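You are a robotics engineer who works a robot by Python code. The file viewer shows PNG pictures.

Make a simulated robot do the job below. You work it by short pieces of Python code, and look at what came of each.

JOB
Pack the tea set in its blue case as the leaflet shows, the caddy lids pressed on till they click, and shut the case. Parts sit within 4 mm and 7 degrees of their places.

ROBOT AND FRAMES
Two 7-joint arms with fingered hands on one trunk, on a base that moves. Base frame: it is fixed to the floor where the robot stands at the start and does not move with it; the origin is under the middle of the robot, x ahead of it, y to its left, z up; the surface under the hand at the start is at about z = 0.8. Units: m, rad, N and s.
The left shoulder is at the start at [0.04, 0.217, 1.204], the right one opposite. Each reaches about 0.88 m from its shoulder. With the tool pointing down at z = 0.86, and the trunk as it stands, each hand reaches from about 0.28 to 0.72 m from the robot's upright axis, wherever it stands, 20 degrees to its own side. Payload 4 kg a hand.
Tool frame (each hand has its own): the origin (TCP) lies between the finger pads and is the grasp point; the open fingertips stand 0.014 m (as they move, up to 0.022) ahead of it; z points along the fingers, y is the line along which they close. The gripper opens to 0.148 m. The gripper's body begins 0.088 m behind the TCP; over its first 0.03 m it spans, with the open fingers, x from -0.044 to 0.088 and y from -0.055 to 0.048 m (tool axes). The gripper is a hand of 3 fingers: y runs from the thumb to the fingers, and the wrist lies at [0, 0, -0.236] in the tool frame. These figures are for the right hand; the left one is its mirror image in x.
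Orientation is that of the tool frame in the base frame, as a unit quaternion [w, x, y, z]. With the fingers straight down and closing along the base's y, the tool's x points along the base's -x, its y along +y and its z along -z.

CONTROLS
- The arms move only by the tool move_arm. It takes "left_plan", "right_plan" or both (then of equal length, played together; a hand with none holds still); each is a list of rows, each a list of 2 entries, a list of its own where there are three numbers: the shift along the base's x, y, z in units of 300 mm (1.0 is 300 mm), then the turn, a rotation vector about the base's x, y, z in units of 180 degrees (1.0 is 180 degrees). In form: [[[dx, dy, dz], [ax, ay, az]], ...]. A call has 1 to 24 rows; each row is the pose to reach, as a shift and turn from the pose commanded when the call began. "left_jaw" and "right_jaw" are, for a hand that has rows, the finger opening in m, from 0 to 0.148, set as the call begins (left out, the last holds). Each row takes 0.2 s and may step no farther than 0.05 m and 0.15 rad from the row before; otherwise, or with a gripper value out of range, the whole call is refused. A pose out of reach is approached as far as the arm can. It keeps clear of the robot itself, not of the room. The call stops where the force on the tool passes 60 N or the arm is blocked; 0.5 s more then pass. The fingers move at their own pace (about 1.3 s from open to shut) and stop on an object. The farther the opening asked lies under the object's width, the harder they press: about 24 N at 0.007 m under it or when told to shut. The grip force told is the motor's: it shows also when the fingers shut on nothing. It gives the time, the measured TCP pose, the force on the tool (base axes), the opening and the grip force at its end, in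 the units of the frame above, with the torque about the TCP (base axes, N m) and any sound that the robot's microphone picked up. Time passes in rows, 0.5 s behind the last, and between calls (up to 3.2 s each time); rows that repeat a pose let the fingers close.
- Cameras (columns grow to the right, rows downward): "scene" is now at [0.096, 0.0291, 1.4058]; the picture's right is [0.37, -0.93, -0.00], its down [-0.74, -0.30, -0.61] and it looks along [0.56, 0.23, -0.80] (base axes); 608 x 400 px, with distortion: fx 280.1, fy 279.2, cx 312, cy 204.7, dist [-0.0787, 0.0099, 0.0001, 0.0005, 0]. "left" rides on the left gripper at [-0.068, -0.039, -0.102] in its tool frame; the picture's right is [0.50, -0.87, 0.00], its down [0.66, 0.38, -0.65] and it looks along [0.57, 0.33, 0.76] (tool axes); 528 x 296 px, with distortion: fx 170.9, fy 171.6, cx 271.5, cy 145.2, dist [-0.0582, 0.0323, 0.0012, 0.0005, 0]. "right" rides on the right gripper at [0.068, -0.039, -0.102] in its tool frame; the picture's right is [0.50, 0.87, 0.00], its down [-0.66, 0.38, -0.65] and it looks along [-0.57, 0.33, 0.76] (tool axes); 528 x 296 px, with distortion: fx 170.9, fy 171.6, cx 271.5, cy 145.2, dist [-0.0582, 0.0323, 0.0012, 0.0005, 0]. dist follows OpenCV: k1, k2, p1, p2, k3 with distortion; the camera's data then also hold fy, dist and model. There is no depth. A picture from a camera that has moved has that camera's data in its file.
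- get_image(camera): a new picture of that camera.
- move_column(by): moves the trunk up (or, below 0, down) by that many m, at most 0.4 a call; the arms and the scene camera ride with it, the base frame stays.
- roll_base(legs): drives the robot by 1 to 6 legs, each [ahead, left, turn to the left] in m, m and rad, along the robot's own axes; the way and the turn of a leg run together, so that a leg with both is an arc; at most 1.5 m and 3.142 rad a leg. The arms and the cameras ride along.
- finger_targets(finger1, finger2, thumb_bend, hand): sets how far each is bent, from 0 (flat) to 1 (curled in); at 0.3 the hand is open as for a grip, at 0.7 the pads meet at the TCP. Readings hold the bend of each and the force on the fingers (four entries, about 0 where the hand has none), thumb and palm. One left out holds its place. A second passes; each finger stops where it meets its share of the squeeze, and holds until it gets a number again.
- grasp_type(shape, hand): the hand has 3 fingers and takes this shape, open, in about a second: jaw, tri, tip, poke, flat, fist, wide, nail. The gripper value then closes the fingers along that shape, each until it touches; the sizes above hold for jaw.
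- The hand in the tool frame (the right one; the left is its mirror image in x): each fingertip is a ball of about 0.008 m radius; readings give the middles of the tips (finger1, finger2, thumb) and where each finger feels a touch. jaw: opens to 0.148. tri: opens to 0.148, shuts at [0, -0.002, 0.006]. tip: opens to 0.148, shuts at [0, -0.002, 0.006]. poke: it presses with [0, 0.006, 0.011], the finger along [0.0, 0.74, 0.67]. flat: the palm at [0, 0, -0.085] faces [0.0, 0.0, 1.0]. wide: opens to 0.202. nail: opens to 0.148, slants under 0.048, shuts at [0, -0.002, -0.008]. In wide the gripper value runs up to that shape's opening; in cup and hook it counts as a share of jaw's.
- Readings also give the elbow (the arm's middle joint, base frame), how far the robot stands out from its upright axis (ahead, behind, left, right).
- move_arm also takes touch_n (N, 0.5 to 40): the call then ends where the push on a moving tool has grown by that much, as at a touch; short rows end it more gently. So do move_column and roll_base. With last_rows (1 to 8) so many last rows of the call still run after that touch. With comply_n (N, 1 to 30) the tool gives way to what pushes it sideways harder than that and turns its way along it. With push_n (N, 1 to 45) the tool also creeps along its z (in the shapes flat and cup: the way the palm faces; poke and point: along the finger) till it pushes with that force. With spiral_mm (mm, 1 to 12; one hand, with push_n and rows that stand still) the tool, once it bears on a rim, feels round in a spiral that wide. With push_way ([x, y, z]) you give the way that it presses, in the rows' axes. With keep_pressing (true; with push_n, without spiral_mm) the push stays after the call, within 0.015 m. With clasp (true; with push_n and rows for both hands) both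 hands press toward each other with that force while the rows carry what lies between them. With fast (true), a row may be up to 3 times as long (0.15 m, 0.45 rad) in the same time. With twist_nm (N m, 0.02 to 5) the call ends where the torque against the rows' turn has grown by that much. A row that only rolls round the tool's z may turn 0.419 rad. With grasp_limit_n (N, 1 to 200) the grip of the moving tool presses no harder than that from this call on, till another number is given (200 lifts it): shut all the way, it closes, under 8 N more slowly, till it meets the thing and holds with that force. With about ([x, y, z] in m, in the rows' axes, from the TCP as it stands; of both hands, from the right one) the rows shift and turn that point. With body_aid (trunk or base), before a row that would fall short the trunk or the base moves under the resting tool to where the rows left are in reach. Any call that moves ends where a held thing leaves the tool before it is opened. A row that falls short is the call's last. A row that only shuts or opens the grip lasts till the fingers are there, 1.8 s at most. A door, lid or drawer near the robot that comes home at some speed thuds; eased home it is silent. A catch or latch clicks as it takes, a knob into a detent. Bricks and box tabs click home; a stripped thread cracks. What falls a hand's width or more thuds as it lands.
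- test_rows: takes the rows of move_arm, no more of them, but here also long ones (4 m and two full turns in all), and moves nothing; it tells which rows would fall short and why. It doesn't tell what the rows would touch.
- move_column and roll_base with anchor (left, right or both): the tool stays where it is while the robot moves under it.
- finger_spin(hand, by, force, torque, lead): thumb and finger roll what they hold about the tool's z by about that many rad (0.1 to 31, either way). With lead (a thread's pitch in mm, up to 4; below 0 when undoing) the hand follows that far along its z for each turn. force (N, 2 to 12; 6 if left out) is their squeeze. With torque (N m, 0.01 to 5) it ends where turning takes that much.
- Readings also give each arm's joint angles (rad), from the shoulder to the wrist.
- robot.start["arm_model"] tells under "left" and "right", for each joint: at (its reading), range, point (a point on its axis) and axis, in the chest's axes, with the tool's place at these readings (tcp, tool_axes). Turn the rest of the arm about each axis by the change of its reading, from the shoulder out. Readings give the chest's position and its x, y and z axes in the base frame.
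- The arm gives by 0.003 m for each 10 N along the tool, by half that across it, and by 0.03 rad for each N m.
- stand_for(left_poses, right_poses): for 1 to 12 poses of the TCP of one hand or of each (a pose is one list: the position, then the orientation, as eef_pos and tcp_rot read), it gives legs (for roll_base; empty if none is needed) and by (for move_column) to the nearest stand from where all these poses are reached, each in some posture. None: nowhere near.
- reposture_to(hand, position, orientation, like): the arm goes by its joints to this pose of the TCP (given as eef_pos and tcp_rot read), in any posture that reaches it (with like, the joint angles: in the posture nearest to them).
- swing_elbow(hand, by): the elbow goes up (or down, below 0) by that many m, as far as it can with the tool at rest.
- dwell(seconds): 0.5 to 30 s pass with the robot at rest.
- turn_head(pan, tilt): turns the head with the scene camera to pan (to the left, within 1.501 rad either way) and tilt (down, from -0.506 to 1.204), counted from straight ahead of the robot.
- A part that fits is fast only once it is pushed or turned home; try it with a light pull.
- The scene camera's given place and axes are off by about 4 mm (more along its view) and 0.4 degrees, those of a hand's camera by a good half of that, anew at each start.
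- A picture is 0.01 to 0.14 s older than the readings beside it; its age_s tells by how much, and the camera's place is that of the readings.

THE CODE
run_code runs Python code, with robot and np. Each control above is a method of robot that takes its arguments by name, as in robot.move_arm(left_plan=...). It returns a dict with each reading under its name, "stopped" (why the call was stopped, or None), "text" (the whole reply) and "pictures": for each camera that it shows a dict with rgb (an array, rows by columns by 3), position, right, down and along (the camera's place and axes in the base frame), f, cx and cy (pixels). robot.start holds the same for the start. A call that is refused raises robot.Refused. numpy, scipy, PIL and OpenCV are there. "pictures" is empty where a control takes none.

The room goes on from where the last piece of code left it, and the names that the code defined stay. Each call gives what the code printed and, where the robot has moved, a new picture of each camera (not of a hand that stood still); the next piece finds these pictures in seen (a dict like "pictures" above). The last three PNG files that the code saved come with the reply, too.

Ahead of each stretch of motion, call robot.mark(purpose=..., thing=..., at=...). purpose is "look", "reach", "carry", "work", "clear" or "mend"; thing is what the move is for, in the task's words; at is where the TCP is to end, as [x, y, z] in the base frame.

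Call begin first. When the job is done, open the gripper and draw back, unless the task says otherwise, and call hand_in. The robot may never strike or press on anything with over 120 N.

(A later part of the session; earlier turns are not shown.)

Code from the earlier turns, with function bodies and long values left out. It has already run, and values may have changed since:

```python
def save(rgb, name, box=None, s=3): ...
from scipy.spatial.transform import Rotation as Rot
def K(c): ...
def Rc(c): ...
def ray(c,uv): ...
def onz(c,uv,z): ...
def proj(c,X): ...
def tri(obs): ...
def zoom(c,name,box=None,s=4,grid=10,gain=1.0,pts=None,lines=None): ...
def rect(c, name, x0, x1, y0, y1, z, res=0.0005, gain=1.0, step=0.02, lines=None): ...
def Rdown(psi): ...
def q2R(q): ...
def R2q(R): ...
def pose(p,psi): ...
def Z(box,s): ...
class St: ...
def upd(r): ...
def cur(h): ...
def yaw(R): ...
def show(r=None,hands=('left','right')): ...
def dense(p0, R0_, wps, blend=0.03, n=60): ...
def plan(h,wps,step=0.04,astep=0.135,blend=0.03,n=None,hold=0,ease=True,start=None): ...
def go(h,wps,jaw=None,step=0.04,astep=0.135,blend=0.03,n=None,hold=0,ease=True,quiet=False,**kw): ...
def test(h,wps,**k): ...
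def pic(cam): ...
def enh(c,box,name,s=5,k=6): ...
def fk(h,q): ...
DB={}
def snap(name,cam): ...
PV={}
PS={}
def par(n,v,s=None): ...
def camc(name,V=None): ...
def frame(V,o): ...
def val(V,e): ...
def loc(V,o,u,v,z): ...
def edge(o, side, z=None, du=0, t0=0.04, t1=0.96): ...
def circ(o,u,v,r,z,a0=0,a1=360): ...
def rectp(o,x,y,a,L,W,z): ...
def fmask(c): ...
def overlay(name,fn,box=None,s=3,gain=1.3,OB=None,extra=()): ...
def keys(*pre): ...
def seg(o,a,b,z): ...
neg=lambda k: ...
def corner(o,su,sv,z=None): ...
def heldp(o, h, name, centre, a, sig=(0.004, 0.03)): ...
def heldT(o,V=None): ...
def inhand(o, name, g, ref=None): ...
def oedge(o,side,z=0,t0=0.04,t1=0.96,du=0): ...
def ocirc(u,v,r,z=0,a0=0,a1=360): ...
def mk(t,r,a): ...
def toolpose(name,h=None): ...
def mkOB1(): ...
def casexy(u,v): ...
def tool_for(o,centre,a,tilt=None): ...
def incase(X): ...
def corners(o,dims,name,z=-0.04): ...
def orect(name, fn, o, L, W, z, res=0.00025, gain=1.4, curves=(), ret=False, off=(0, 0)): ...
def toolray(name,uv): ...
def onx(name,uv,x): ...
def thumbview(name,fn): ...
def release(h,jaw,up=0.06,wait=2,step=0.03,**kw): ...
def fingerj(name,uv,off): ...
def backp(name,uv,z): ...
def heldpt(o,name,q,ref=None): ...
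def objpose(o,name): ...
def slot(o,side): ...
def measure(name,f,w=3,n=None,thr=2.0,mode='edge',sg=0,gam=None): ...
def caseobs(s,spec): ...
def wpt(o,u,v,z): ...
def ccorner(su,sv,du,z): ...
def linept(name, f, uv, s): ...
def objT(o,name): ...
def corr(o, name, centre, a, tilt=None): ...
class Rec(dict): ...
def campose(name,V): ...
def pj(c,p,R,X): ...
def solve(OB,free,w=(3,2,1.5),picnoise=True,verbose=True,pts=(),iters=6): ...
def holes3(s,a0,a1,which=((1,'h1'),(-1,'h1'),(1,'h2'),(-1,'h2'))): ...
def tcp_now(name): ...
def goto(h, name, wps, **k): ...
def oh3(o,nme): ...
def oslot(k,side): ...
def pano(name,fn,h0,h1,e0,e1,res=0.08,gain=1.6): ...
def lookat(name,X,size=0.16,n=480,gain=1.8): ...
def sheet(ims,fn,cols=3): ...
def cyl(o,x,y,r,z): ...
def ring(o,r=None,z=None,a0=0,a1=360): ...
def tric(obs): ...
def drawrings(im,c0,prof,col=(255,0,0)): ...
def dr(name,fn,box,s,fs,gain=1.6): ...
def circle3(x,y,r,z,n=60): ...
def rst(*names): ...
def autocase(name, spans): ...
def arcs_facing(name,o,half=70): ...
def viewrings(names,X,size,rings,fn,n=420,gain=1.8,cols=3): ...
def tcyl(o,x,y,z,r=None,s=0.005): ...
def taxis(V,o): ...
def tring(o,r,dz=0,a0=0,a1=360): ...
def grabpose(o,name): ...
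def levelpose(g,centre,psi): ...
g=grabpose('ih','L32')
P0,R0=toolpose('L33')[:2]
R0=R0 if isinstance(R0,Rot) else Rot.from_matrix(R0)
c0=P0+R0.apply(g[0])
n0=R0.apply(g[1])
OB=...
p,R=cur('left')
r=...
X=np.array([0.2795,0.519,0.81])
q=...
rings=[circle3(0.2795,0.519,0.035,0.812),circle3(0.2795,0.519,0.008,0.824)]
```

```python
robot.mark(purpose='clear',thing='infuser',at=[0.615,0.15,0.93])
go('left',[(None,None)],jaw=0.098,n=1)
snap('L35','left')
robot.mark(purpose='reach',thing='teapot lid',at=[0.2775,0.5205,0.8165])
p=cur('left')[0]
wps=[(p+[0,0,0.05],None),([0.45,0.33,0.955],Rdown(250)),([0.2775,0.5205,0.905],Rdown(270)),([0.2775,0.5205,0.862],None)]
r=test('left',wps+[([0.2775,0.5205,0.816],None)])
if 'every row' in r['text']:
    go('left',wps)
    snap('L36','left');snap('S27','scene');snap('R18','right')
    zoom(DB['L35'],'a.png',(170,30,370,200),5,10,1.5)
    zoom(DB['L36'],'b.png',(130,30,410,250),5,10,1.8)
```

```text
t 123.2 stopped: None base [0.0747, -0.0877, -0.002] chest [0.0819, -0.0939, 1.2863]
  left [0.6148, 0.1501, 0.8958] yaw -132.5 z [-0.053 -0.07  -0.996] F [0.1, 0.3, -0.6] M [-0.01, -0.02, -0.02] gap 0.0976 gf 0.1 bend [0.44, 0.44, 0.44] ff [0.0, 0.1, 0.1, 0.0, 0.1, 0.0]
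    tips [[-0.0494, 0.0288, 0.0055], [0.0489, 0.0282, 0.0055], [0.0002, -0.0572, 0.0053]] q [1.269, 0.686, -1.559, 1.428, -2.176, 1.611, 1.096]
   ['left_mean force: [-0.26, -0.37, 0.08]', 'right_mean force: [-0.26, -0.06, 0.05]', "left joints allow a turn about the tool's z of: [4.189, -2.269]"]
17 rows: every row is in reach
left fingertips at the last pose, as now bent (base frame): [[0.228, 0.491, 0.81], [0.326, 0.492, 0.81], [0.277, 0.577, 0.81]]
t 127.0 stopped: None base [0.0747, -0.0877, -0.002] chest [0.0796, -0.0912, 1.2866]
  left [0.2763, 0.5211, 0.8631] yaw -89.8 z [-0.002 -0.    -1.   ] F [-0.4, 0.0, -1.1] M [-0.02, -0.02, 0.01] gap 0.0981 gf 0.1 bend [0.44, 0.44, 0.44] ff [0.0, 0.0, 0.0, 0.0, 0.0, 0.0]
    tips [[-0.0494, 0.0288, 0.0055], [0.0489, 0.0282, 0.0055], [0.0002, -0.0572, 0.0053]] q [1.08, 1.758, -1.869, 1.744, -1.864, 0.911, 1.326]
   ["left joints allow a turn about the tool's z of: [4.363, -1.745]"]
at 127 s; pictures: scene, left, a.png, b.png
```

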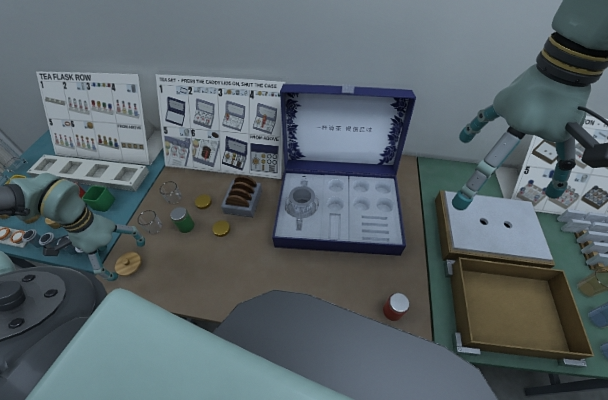

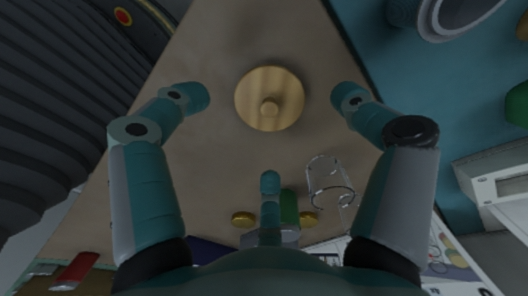

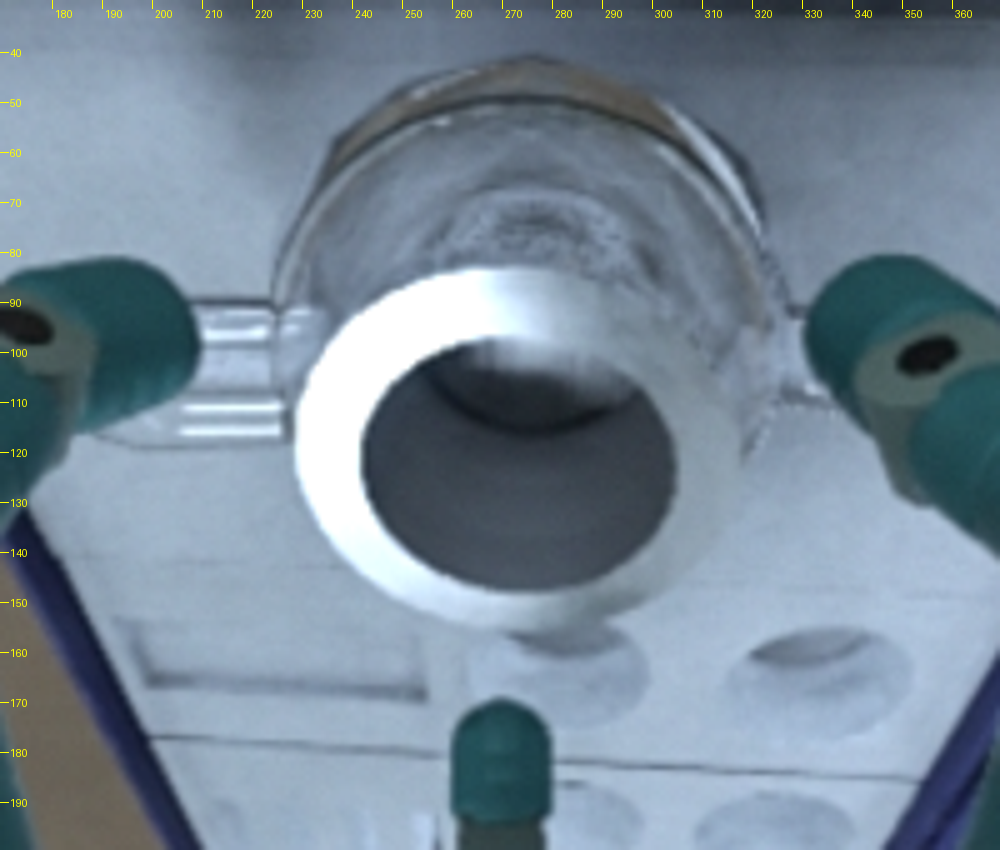

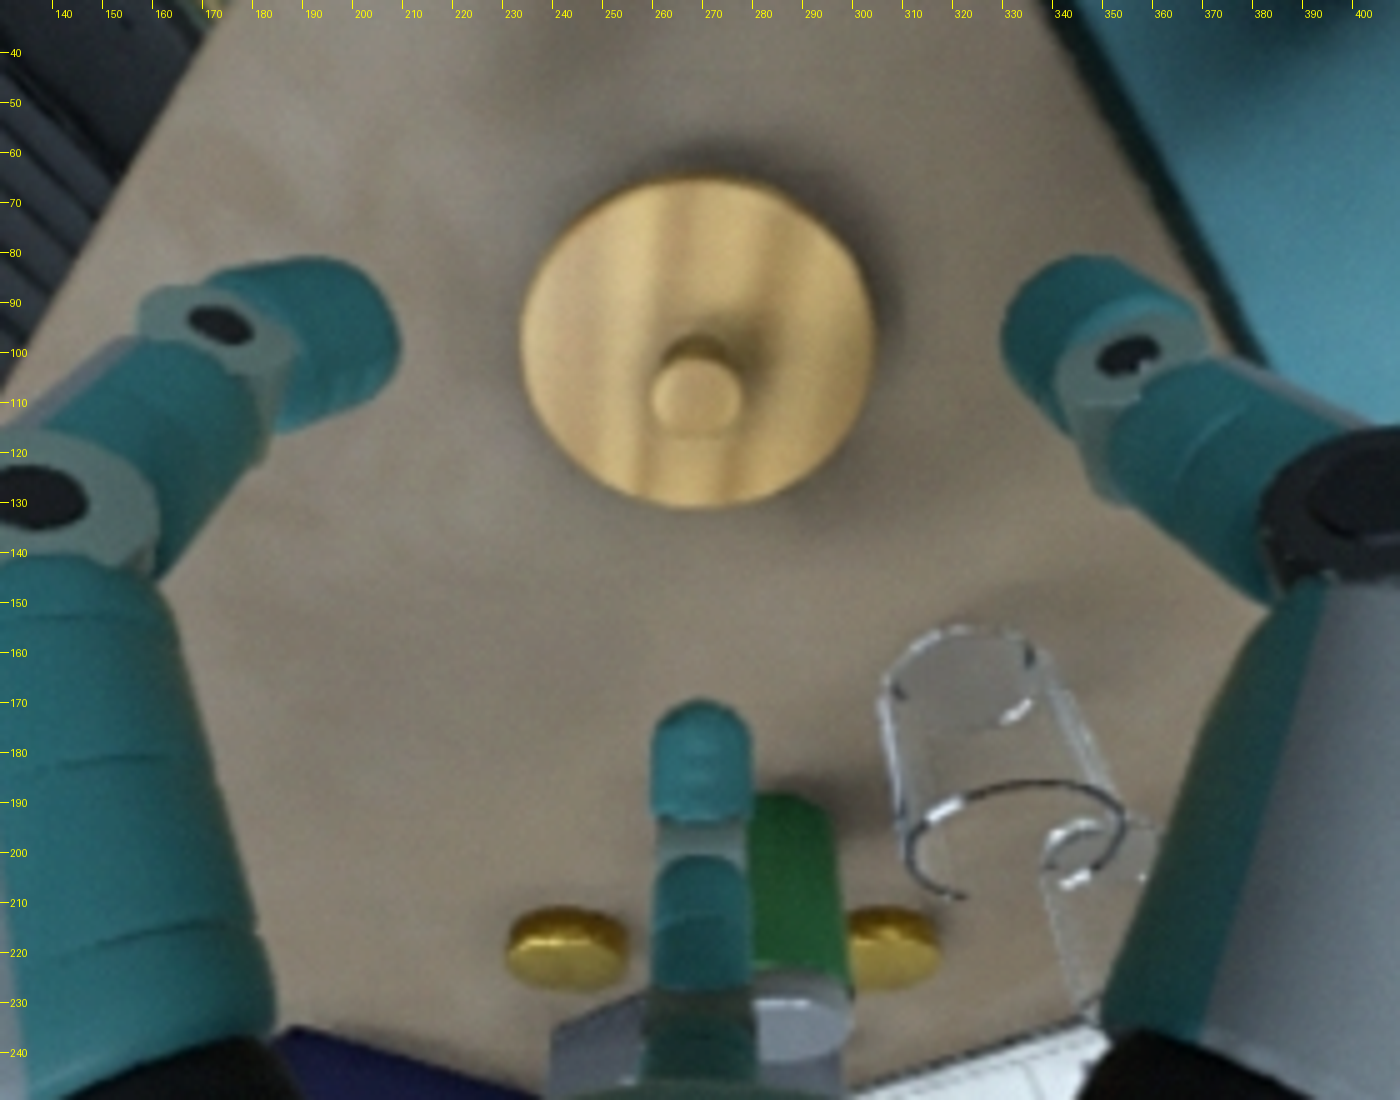

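```python
for n_ in('L35','L36'): DB[n_]['open']=False;DB[n_]['masks']=[]
cyl('pl',0.2775,0.5205,0.035,0.813);par('pl.k',0.823,0.003);par('pl.q',0.0075,0.002)
OB=[]
for n_ in ('L36','S24','S27','L1'):
    a=arcs_facing(n_,'pl');OB+=[(n_,ring('pl',a0=a+80,a1=a+280),dict(thr=6))]
a=arcs_facing('L36','pl');OB+=[('L36',ring('pl',a0=a-70,a1=a+70),dict(thr=6)),('L36',ring('pl',r='pl.q',z='pl.k'),dict(thr=2))]
solve(OB,keys('pl'),w=(3,2,1.2))
print(tcp_now('L36'),cur('left')[0])
overlay('L36','a.png',(220,50,320,145),10,1.8,extra=[circle3(PV['pl.x'],PV['pl.y'],PV['pl.r'],PV['pl.z']-0.006)])
viewrings(('S24','S27','L1'),np.array([PV['pl.x'],PV['pl.y'],0.81]),0.1,[circle3(PV['pl.x'],PV['pl.y'],PV['pl.r'],PV['pl.z']),circle3(PV['pl.x'],PV['pl.y'],PV['pl.r'],PV['pl.z']-0.006)],'b.png')
tcyl('i4',0.6153,0.1502,0.8825)
OB=[('L35',tring('i4',0.0359,a0=60,a1=300),dict(thr=6)),('L35',tring('i4',0.0258),dict(thr=6))]+autocase('L35',[('v+',.05,.95),('u-',.8,.97),('u-',.05,.4),('u+',.7,.97),('u+',.05,.3),('v-',.1,.35),('v-',.65,.9)])
solve(OB,keys('i4'),w=(3,2,1.5))
```

```text
median |res| px: {'L1': 0.17, 'L36': 0.13, 'S24': 0.14, 'S27': 0.16} lost [] pts []
pl.x=275.6(0.5)  pl.y=521.5(0.6)  pl.r=34.1(0.2)  pl.z=811.2(1.0)  pl.k=825.5(1.0)  pl.q=8.1(0.1)
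[0.2761 0.5208 0.8617] [0.2763 0.5211 0.8631]
median |res| px: {'L35': 0.11} lost [] pts []
i4.x=616.3(0.2)  i4.y=149.4(0.3)  i4.z=883.5(0.4)  i4.tx=3.5(7.9)  i4.ty=-7.2(7.3)
at 127 s; pictures: a.png, b.png
```

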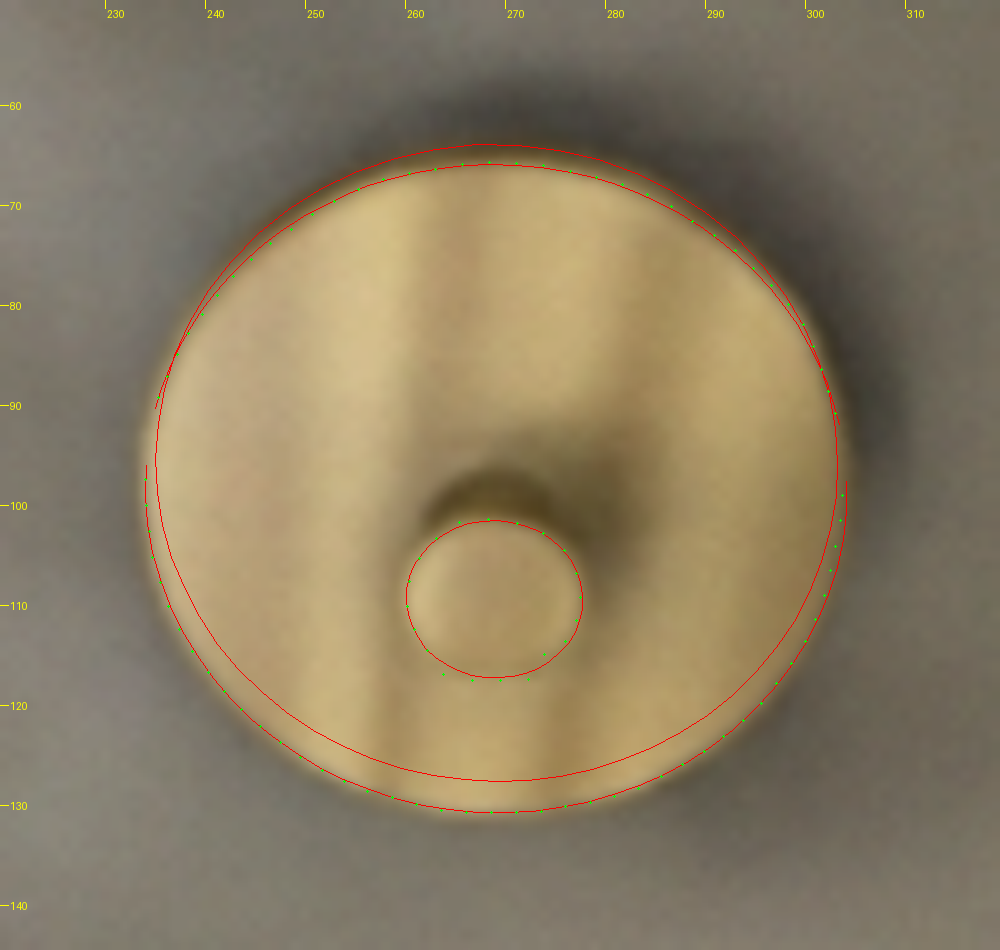

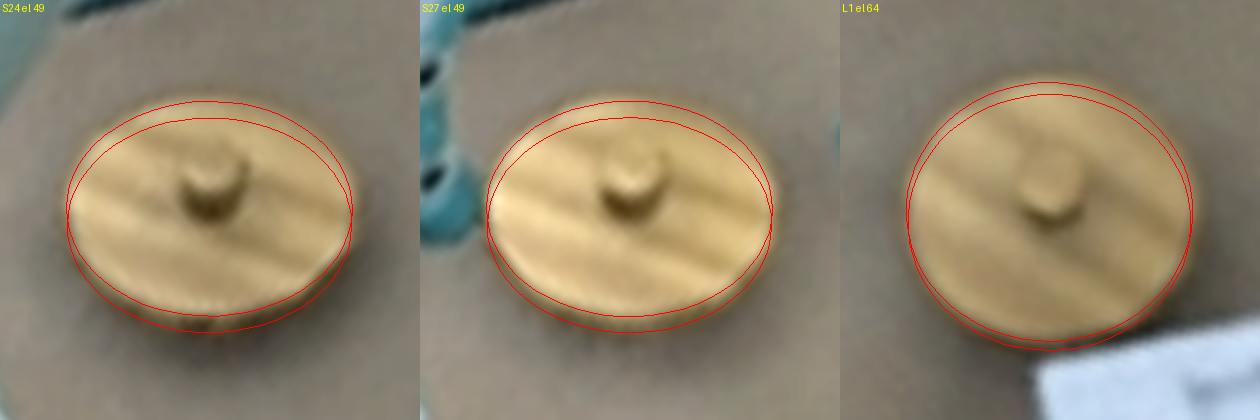

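```python
goto('left','L36',[([0.2756,0.5215,0.8258],None)],jaw=0.04,step=0.015)
go('left',[(None,None)],jaw=0,n=1,grasp_limit_n=8)
snap('L37','left');DB['L37']['open']=False;DB['L37']['masks']=[]
zoom(DB['L37'],'b.png',(190,60,350,200),7,10,1.8)
```

```text
t 128.2 stopped: None base [0.0747, -0.0877, -0.002] chest [0.0798, -0.0913, 1.2866]
  left [0.2747, 0.5215, 0.8267] yaw -90.0 z [-0.004 -0.002 -1.   ] F [-0.1, 0.5, -0.1] M [0.01, 0.01, -0.05] gap 0.0463 gf 6.5 bend [0.61, 0.6, 0.58] ff [0.1, 0.0, 0.0, 0.0, 0.0, 0.1]
    tips [[-0.0234, 0.0131, 0.0039], [0.0223, 0.0139, 0.0038], [0.0001, -0.028, 0.0045]] q [1.042, 1.677, -1.946, 1.665, -1.806, 0.777, 1.363]
   ["left joints allow a turn about the tool's z of: [4.363, -1.571]"]
t 129.3 stopped: None base [0.0747, -0.0877, -0.002] chest [0.0793, -0.0914, 1.2872]
  left [0.2757, 0.5216, 0.8276] yaw -90.0 z [-0.004 -0.    -1.   ] F [-0.2, -0.3, 2.6] M [-0.03, 0.05, 0.0] gap 0.0179 gf 0.1 bend [0.64, 0.65, 0.65] ff [2.7, 0.0, 0.0, 0.1, 0.7, 0.1]
    tips [[-0.0162, 0.0082, 0.0056], [0.0148, 0.0081, 0.0061], [0.0001, -0.0164, 0.0061]] q [1.042, 1.679, -1.944, 1.667, -1.812, 0.782, 1.365]
   ['left_mean force: [-0.28, -0.09, 2.63]', 'left_touch: [[-0.0143, 0.0077, 0.0136], -, [0.0019, -0.019, 0.0149]]', 'right_mean force: [0.21, 0.03, -0.25]', "left joints allow a turn about the tool's z of: [4.363, -1.571]"]
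at 129 s; pictures: scene, left, b.png
```

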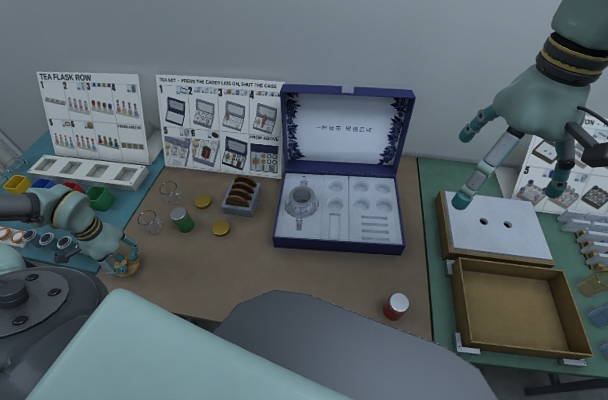

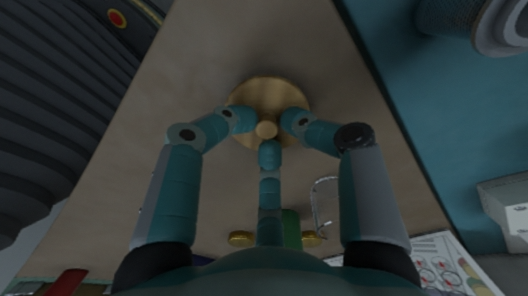

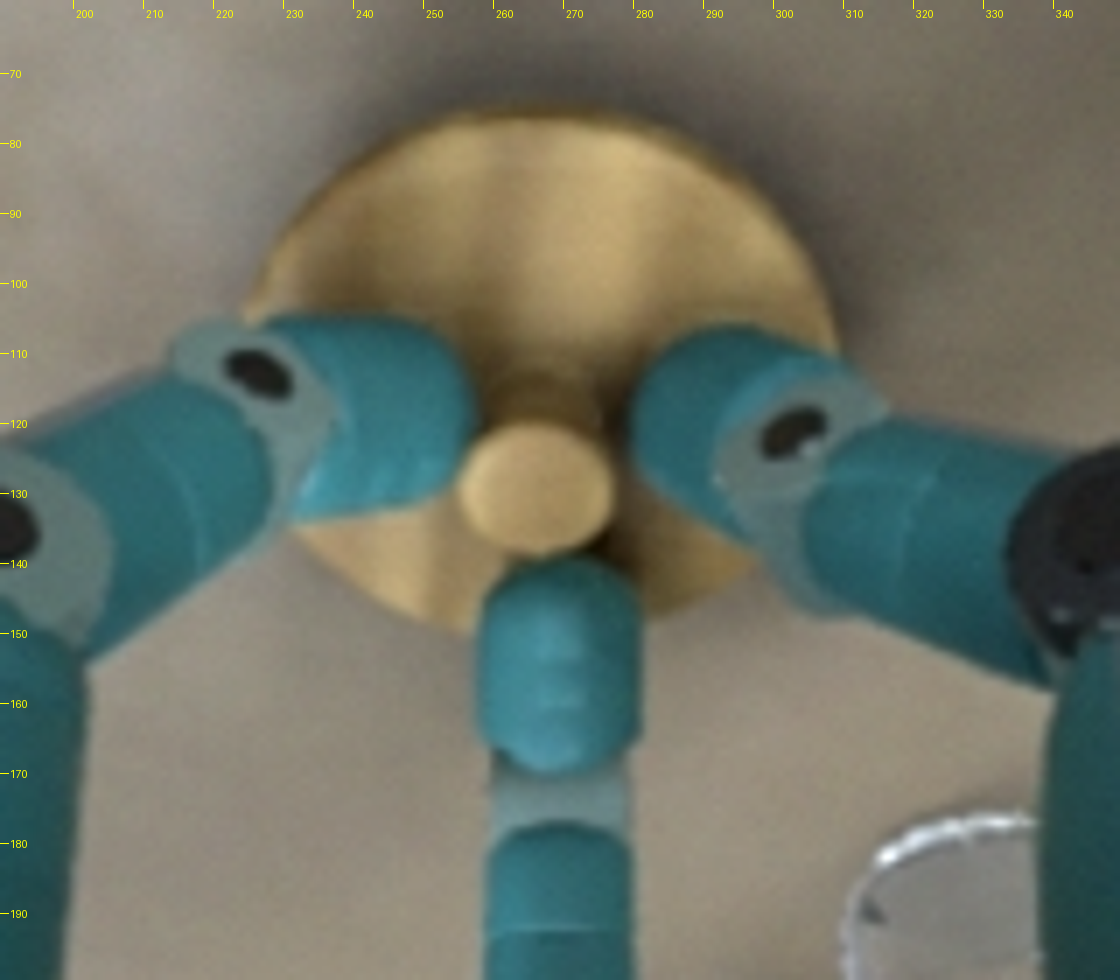

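```python
p,R=cur('left')
rows=[[[0,0,0.0012/0.3],[0,0,0]]]*5
upd(robot.move_arm(left_plan=rows,left_jaw=0.0,grasp_limit_n=9));show(hands=('left',))
snap('L38','left');DB['L38']['open']=False;DB['L38']['masks']=[]
zoom(DB['L38'],'b.png',(190,60,350,200),7,10,1.8)
```

```text
t 130.5 stopped: None base [0.0747, -0.0877, -0.002] chest [0.0813, -0.0914, 1.2871]
  left [0.2762, 0.5219, 0.8272] yaw -90.0 z [-0.004 -0.    -1.   ] F [0.4, -0.1, 0.5] M [0.02, 0.02, 0.02] gap 0.0106 gf 8.7 bend [0.64, 0.7, 0.68] ff [9.9, 6.5, 0.0, 0.0, 11.0, 0.1]
    tips [[-0.0159, 0.0092, 0.0064], [0.0074, 0.0055, 0.0049], [-0.0001, -0.0119, 0.0066]] q [1.042, 1.679, -1.943, 1.669, -1.812, 0.78, 1.365]
   ['left_mean force: [0.2, 0.37, 1.56]', 'left_touch: [[-0.0122, 0.0066, 0.0063], [0.0034, 0.0029, 0.005], [-0.0009, -0.0074, 0.0074]]', 'right_mean force: [0.39, 0.15, -0.16]', "left joints allow a turn about the tool's z of: [4.363, -1.571]"]
at 131 s; pictures: scene, left, b.png
```

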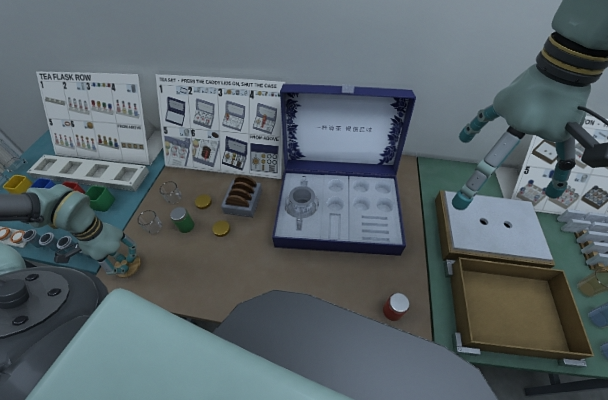

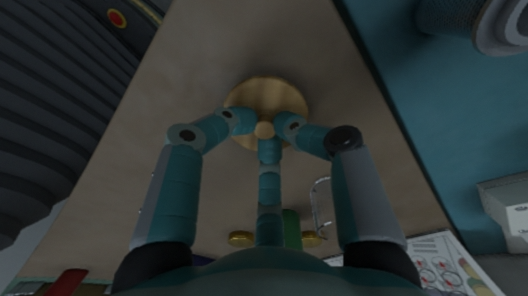

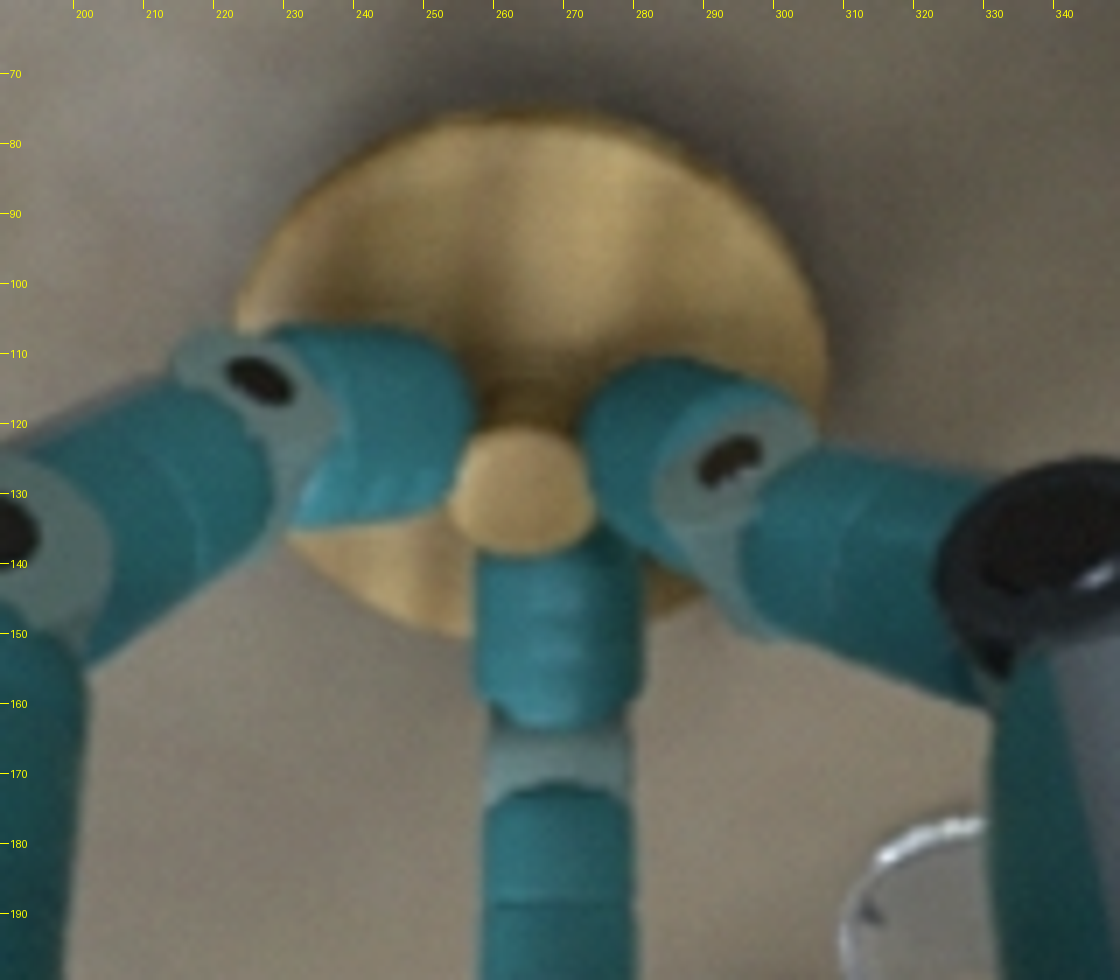

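```python
robot.mark(purpose='carry',thing='teapot lid',at=[0.619,0.149,0.906])
p=cur('left')[0]
wps=[(p+[0,0,0.06],None),([0.38,0.39,0.945],None),([0.6195,0.1495,0.955],Rdown(270)),([0.6195,0.1495,0.924],None)]
r=test('left',wps)
if 'every row' in r['text']:
    go('left',wps)
    snap('L39','left');snap('S28','scene');snap('R19','right');DB['L39']['open']=False;DB['L39']['masks']=[]
    zoom(DB['L39'],'b.png',(170,30,370,200),6,10,1.6)
```

```text
17 rows: every row is in reach
left fingertips at the last pose, as now bent (base frame): [[0.604, 0.138, 0.918], [0.628, 0.143, 0.919], [0.62, 0.159, 0.918]]
t 134.5 stopped: None base [0.0747, -0.0877, -0.002] chest [0.0834, -0.0935, 1.2869]
  left [0.6195, 0.1492, 0.9245] yaw -90.0 z [ 0.002  0.002 -1.   ] F [-0.8, 0.3, -0.3] M [0.01, -0.01, -0.02] gap 0.0111 gf 9.0 bend [0.64, 0.7, 0.68] ff [9.9, 5.4, 0.1, 0.0, 9.5, 0.0]
    tips [[-0.0156, 0.0088, 0.0058], [0.0074, 0.0055, 0.0049], [-0.0001, -0.0119, 0.0066]] q [1.302, 0.688, -1.529, 1.511, -2.302, 1.716, 1.881]
   ['left_touch: [[-0.0119, 0.0074, 0.0058], [0.0028, 0.0022, 0.0039], [-0.0017, -0.0065, 0.0072]]', "left joints allow a turn about the tool's z of: [5.061, -1.396]"]
at 135 s; pictures: scene, left, b.png
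```

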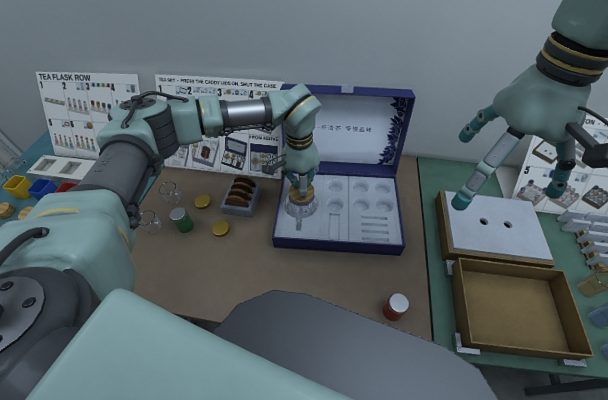

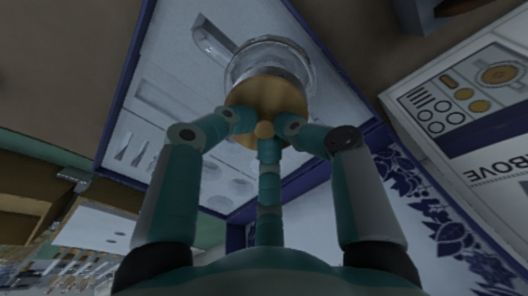

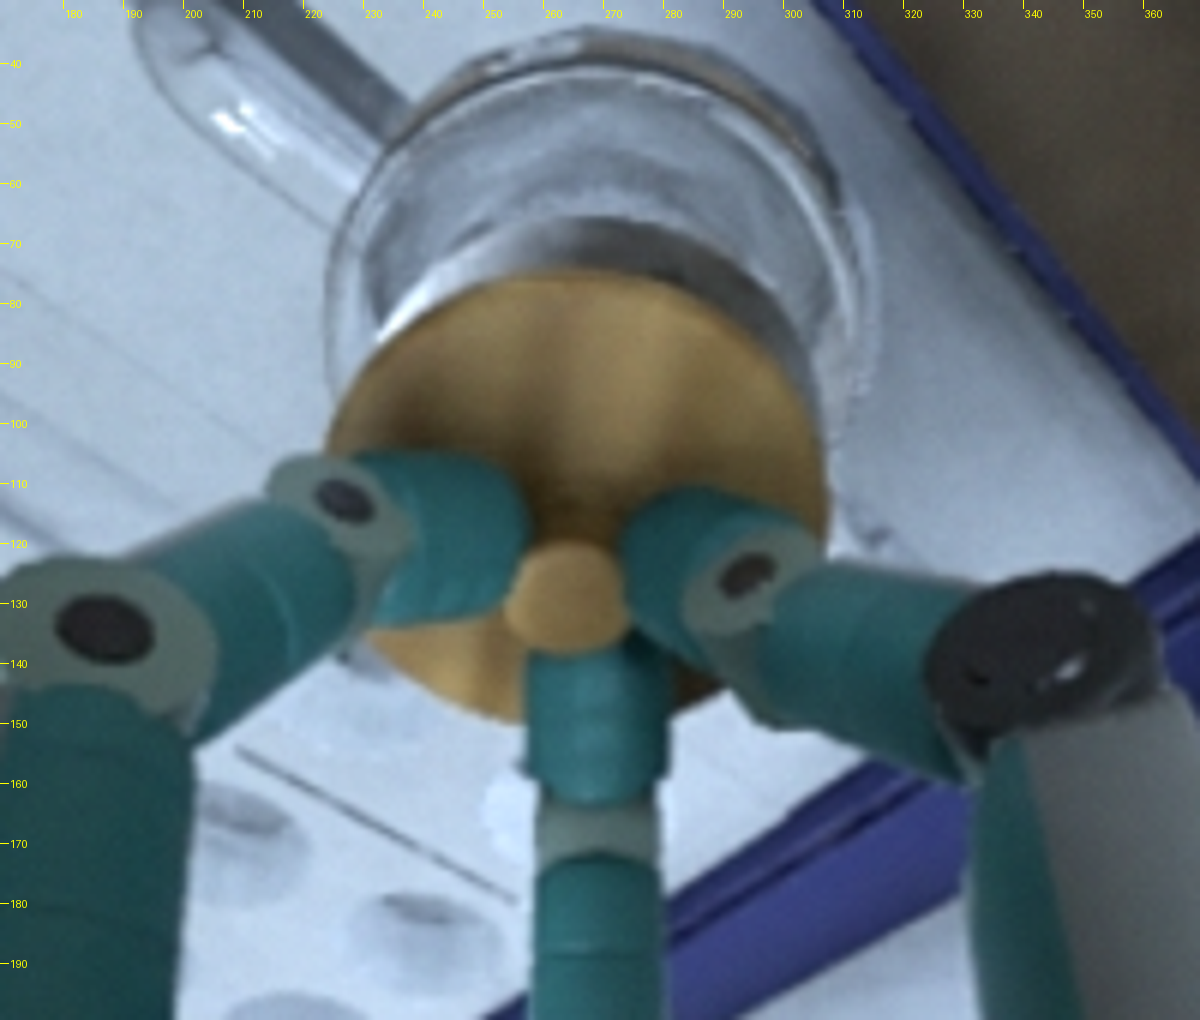

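```python
tcyl('lh',0.6155,0.148,0.9095);PS['lh.tx']=(0,0.03);PS['lh.ty']=(0,0.03)
cyl('i5',0.6163,0.1494,0.0359,0.8832);PS['i5.r']=(0.0359,0.0001);PS['i5.z']=(0.8832,0.0005);PS['i5.x']=(0.6163,0.001);PS['i5.y']=(0.1494,0.001)
OB=[('L39',tring('lh',0.0341,-0.006,a0=150-50,a1=150+65),dict(thr=5)),('L39',tring('lh',0.0341,0,a0=150-90,a1=150-65),dict(thr=5)),('L39',tring('lh',0.0341,0,a0=150+120,a1=150+160),dict(thr=10)),('L39',tring('lh',0.0081,0.0143),dict(thr=4)),('L39',ring('i5',a0=150-75,a1=150+55),dict(thr=4))]
OB+=autocase('L39',[('v+',.1,.9),('u-',.15,.95),('u+',.55,.7),('v-',.1,.25)])
solve(OB,keys('lh','i5'),w=(3,2,1.2))
overlay('L39','a.png',(200,40,330,170),8,1.6)
print(tcp_now('L39'),cur('left')[0])
```

```text
median |res| px: {'L39': 0.2} lost [] pts []
lh.x=612.8(0.2)  lh.y=147.9(0.1)  lh.z=910.9(0.3)  lh.tx=-19.6(7.2)  lh.ty=6.9(5.1)  i5.x=615.5(0.2)  i5.y=148.5(0.2)  i5.r=35.9(0.1)  i5.z=883.3(0.5)
[0.6174 0.1482 0.9251] [0.6195 0.1492 0.9245]
at 135 s; pictures: a.png
```

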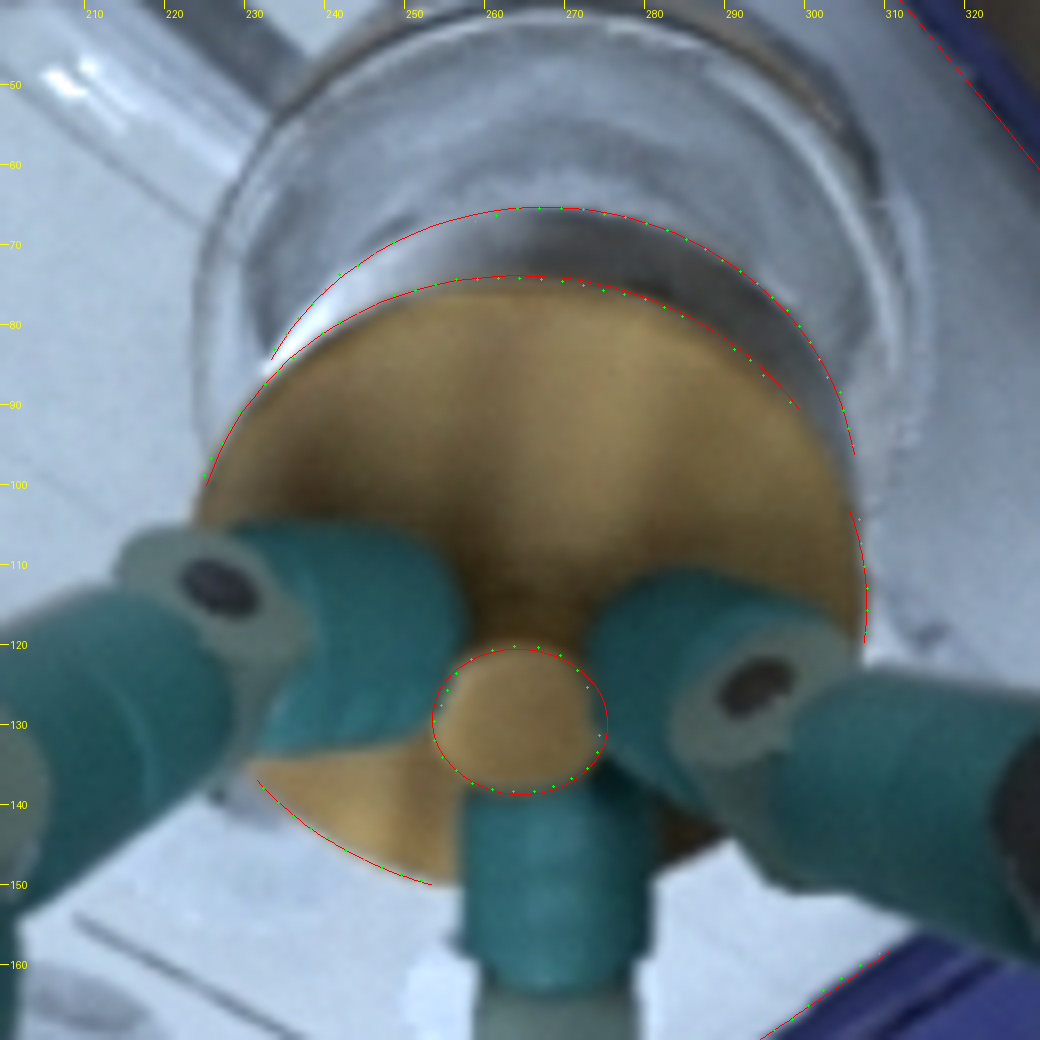

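```python
p,R=cur('left');q=p+[0.0026,0.0006,0]
r=go('left',[([q[0],q[1],0.918],None),([q[0],q[1],0.8995],None)],step=0.004,touch_n=3.0,ease=False,blend=0.004)
snap('L40','left');DB['L40']['open']=False;DB['L40']['masks']=[]
zoom(DB['L40'],'b.png',(170,30,370,200),6,10,1.6)
```

```text
t 136.6 stopped: stopped in row 7 (left hand): the force on the tool changed by as much as was asked; the commanded pose now lies on the row's line, as far along as the tool got base [0.0747, -0.0877, -0.002] chest [0.0839, -0.0937, 1.2869]
  left [0.6217, 0.1474, 0.904] yaw -90.0 z [ 0.     0.002 -1.   ] F [-1.1, 0.2, 0.8] M [0.02, 0.02, 0.02] gap 0.0107 gf 9.0 bend [0.65, 0.7, 0.68] ff [10.7, 5.0, 0.0, 0.1, 10.3, 0.0]
    tips [[-0.0156, 0.0088, 0.0058], [0.0074, 0.0055, 0.0049], [-0.0001, -0.0119, 0.0066]] q [1.264, 0.668, -1.527, 1.468, -2.309, 1.677, 1.878]
   ['left_touch: [[-0.0116, 0.0057, 0.0054], [0.0029, 0.0019, 0.0037], [-0.0019, -0.0059, 0.0055]]', "left joints allow a turn about the tool's z of: [5.061, -1.396]", "stopped in row 7 (left hand): the force on the tool changed by as much as was asked; the commanded pose now lies on the row's line, as far along as the tool got"]
at 137 s; pictures: scene, left, b.png
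```

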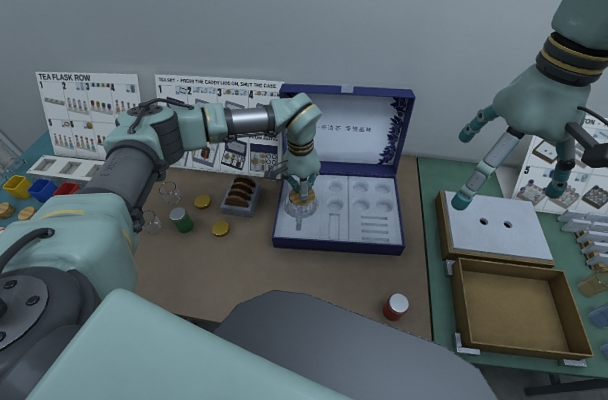

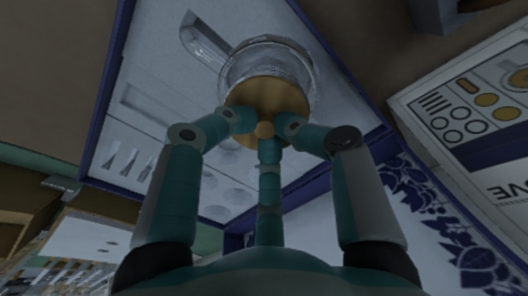

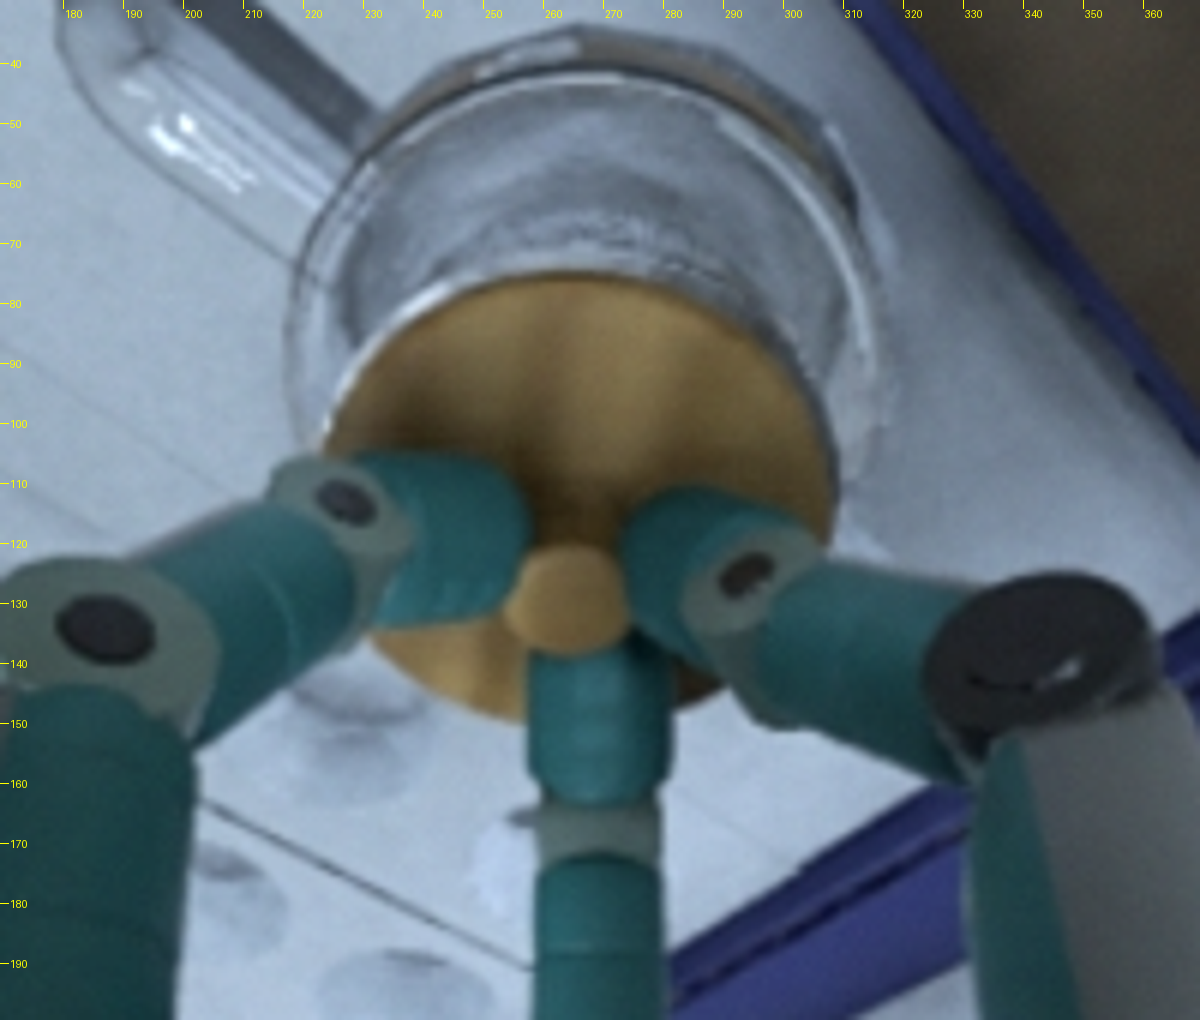

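```python
ims=[]
for X,names in (([0.447,0.449,0.835],('S28','L36','L1','S0')),([0.43,-0.17,0.835],('S28','R19','L27','L28')),([0.535,0.450,0.808],('S28','L36','L1','S0')),([0.475,0.34,0.808],('S28','L36','L1','S0'))):
    for n_ in names: ims.append(lookat(n_,X,0.11,340,1.9))
sheet(ims,'a.png',4)
zoom(DB['S28'],'b.png',(150,70,290,185),10,10,1.5)
```

```text
at 137 s; pictures: a.png, b.png
```

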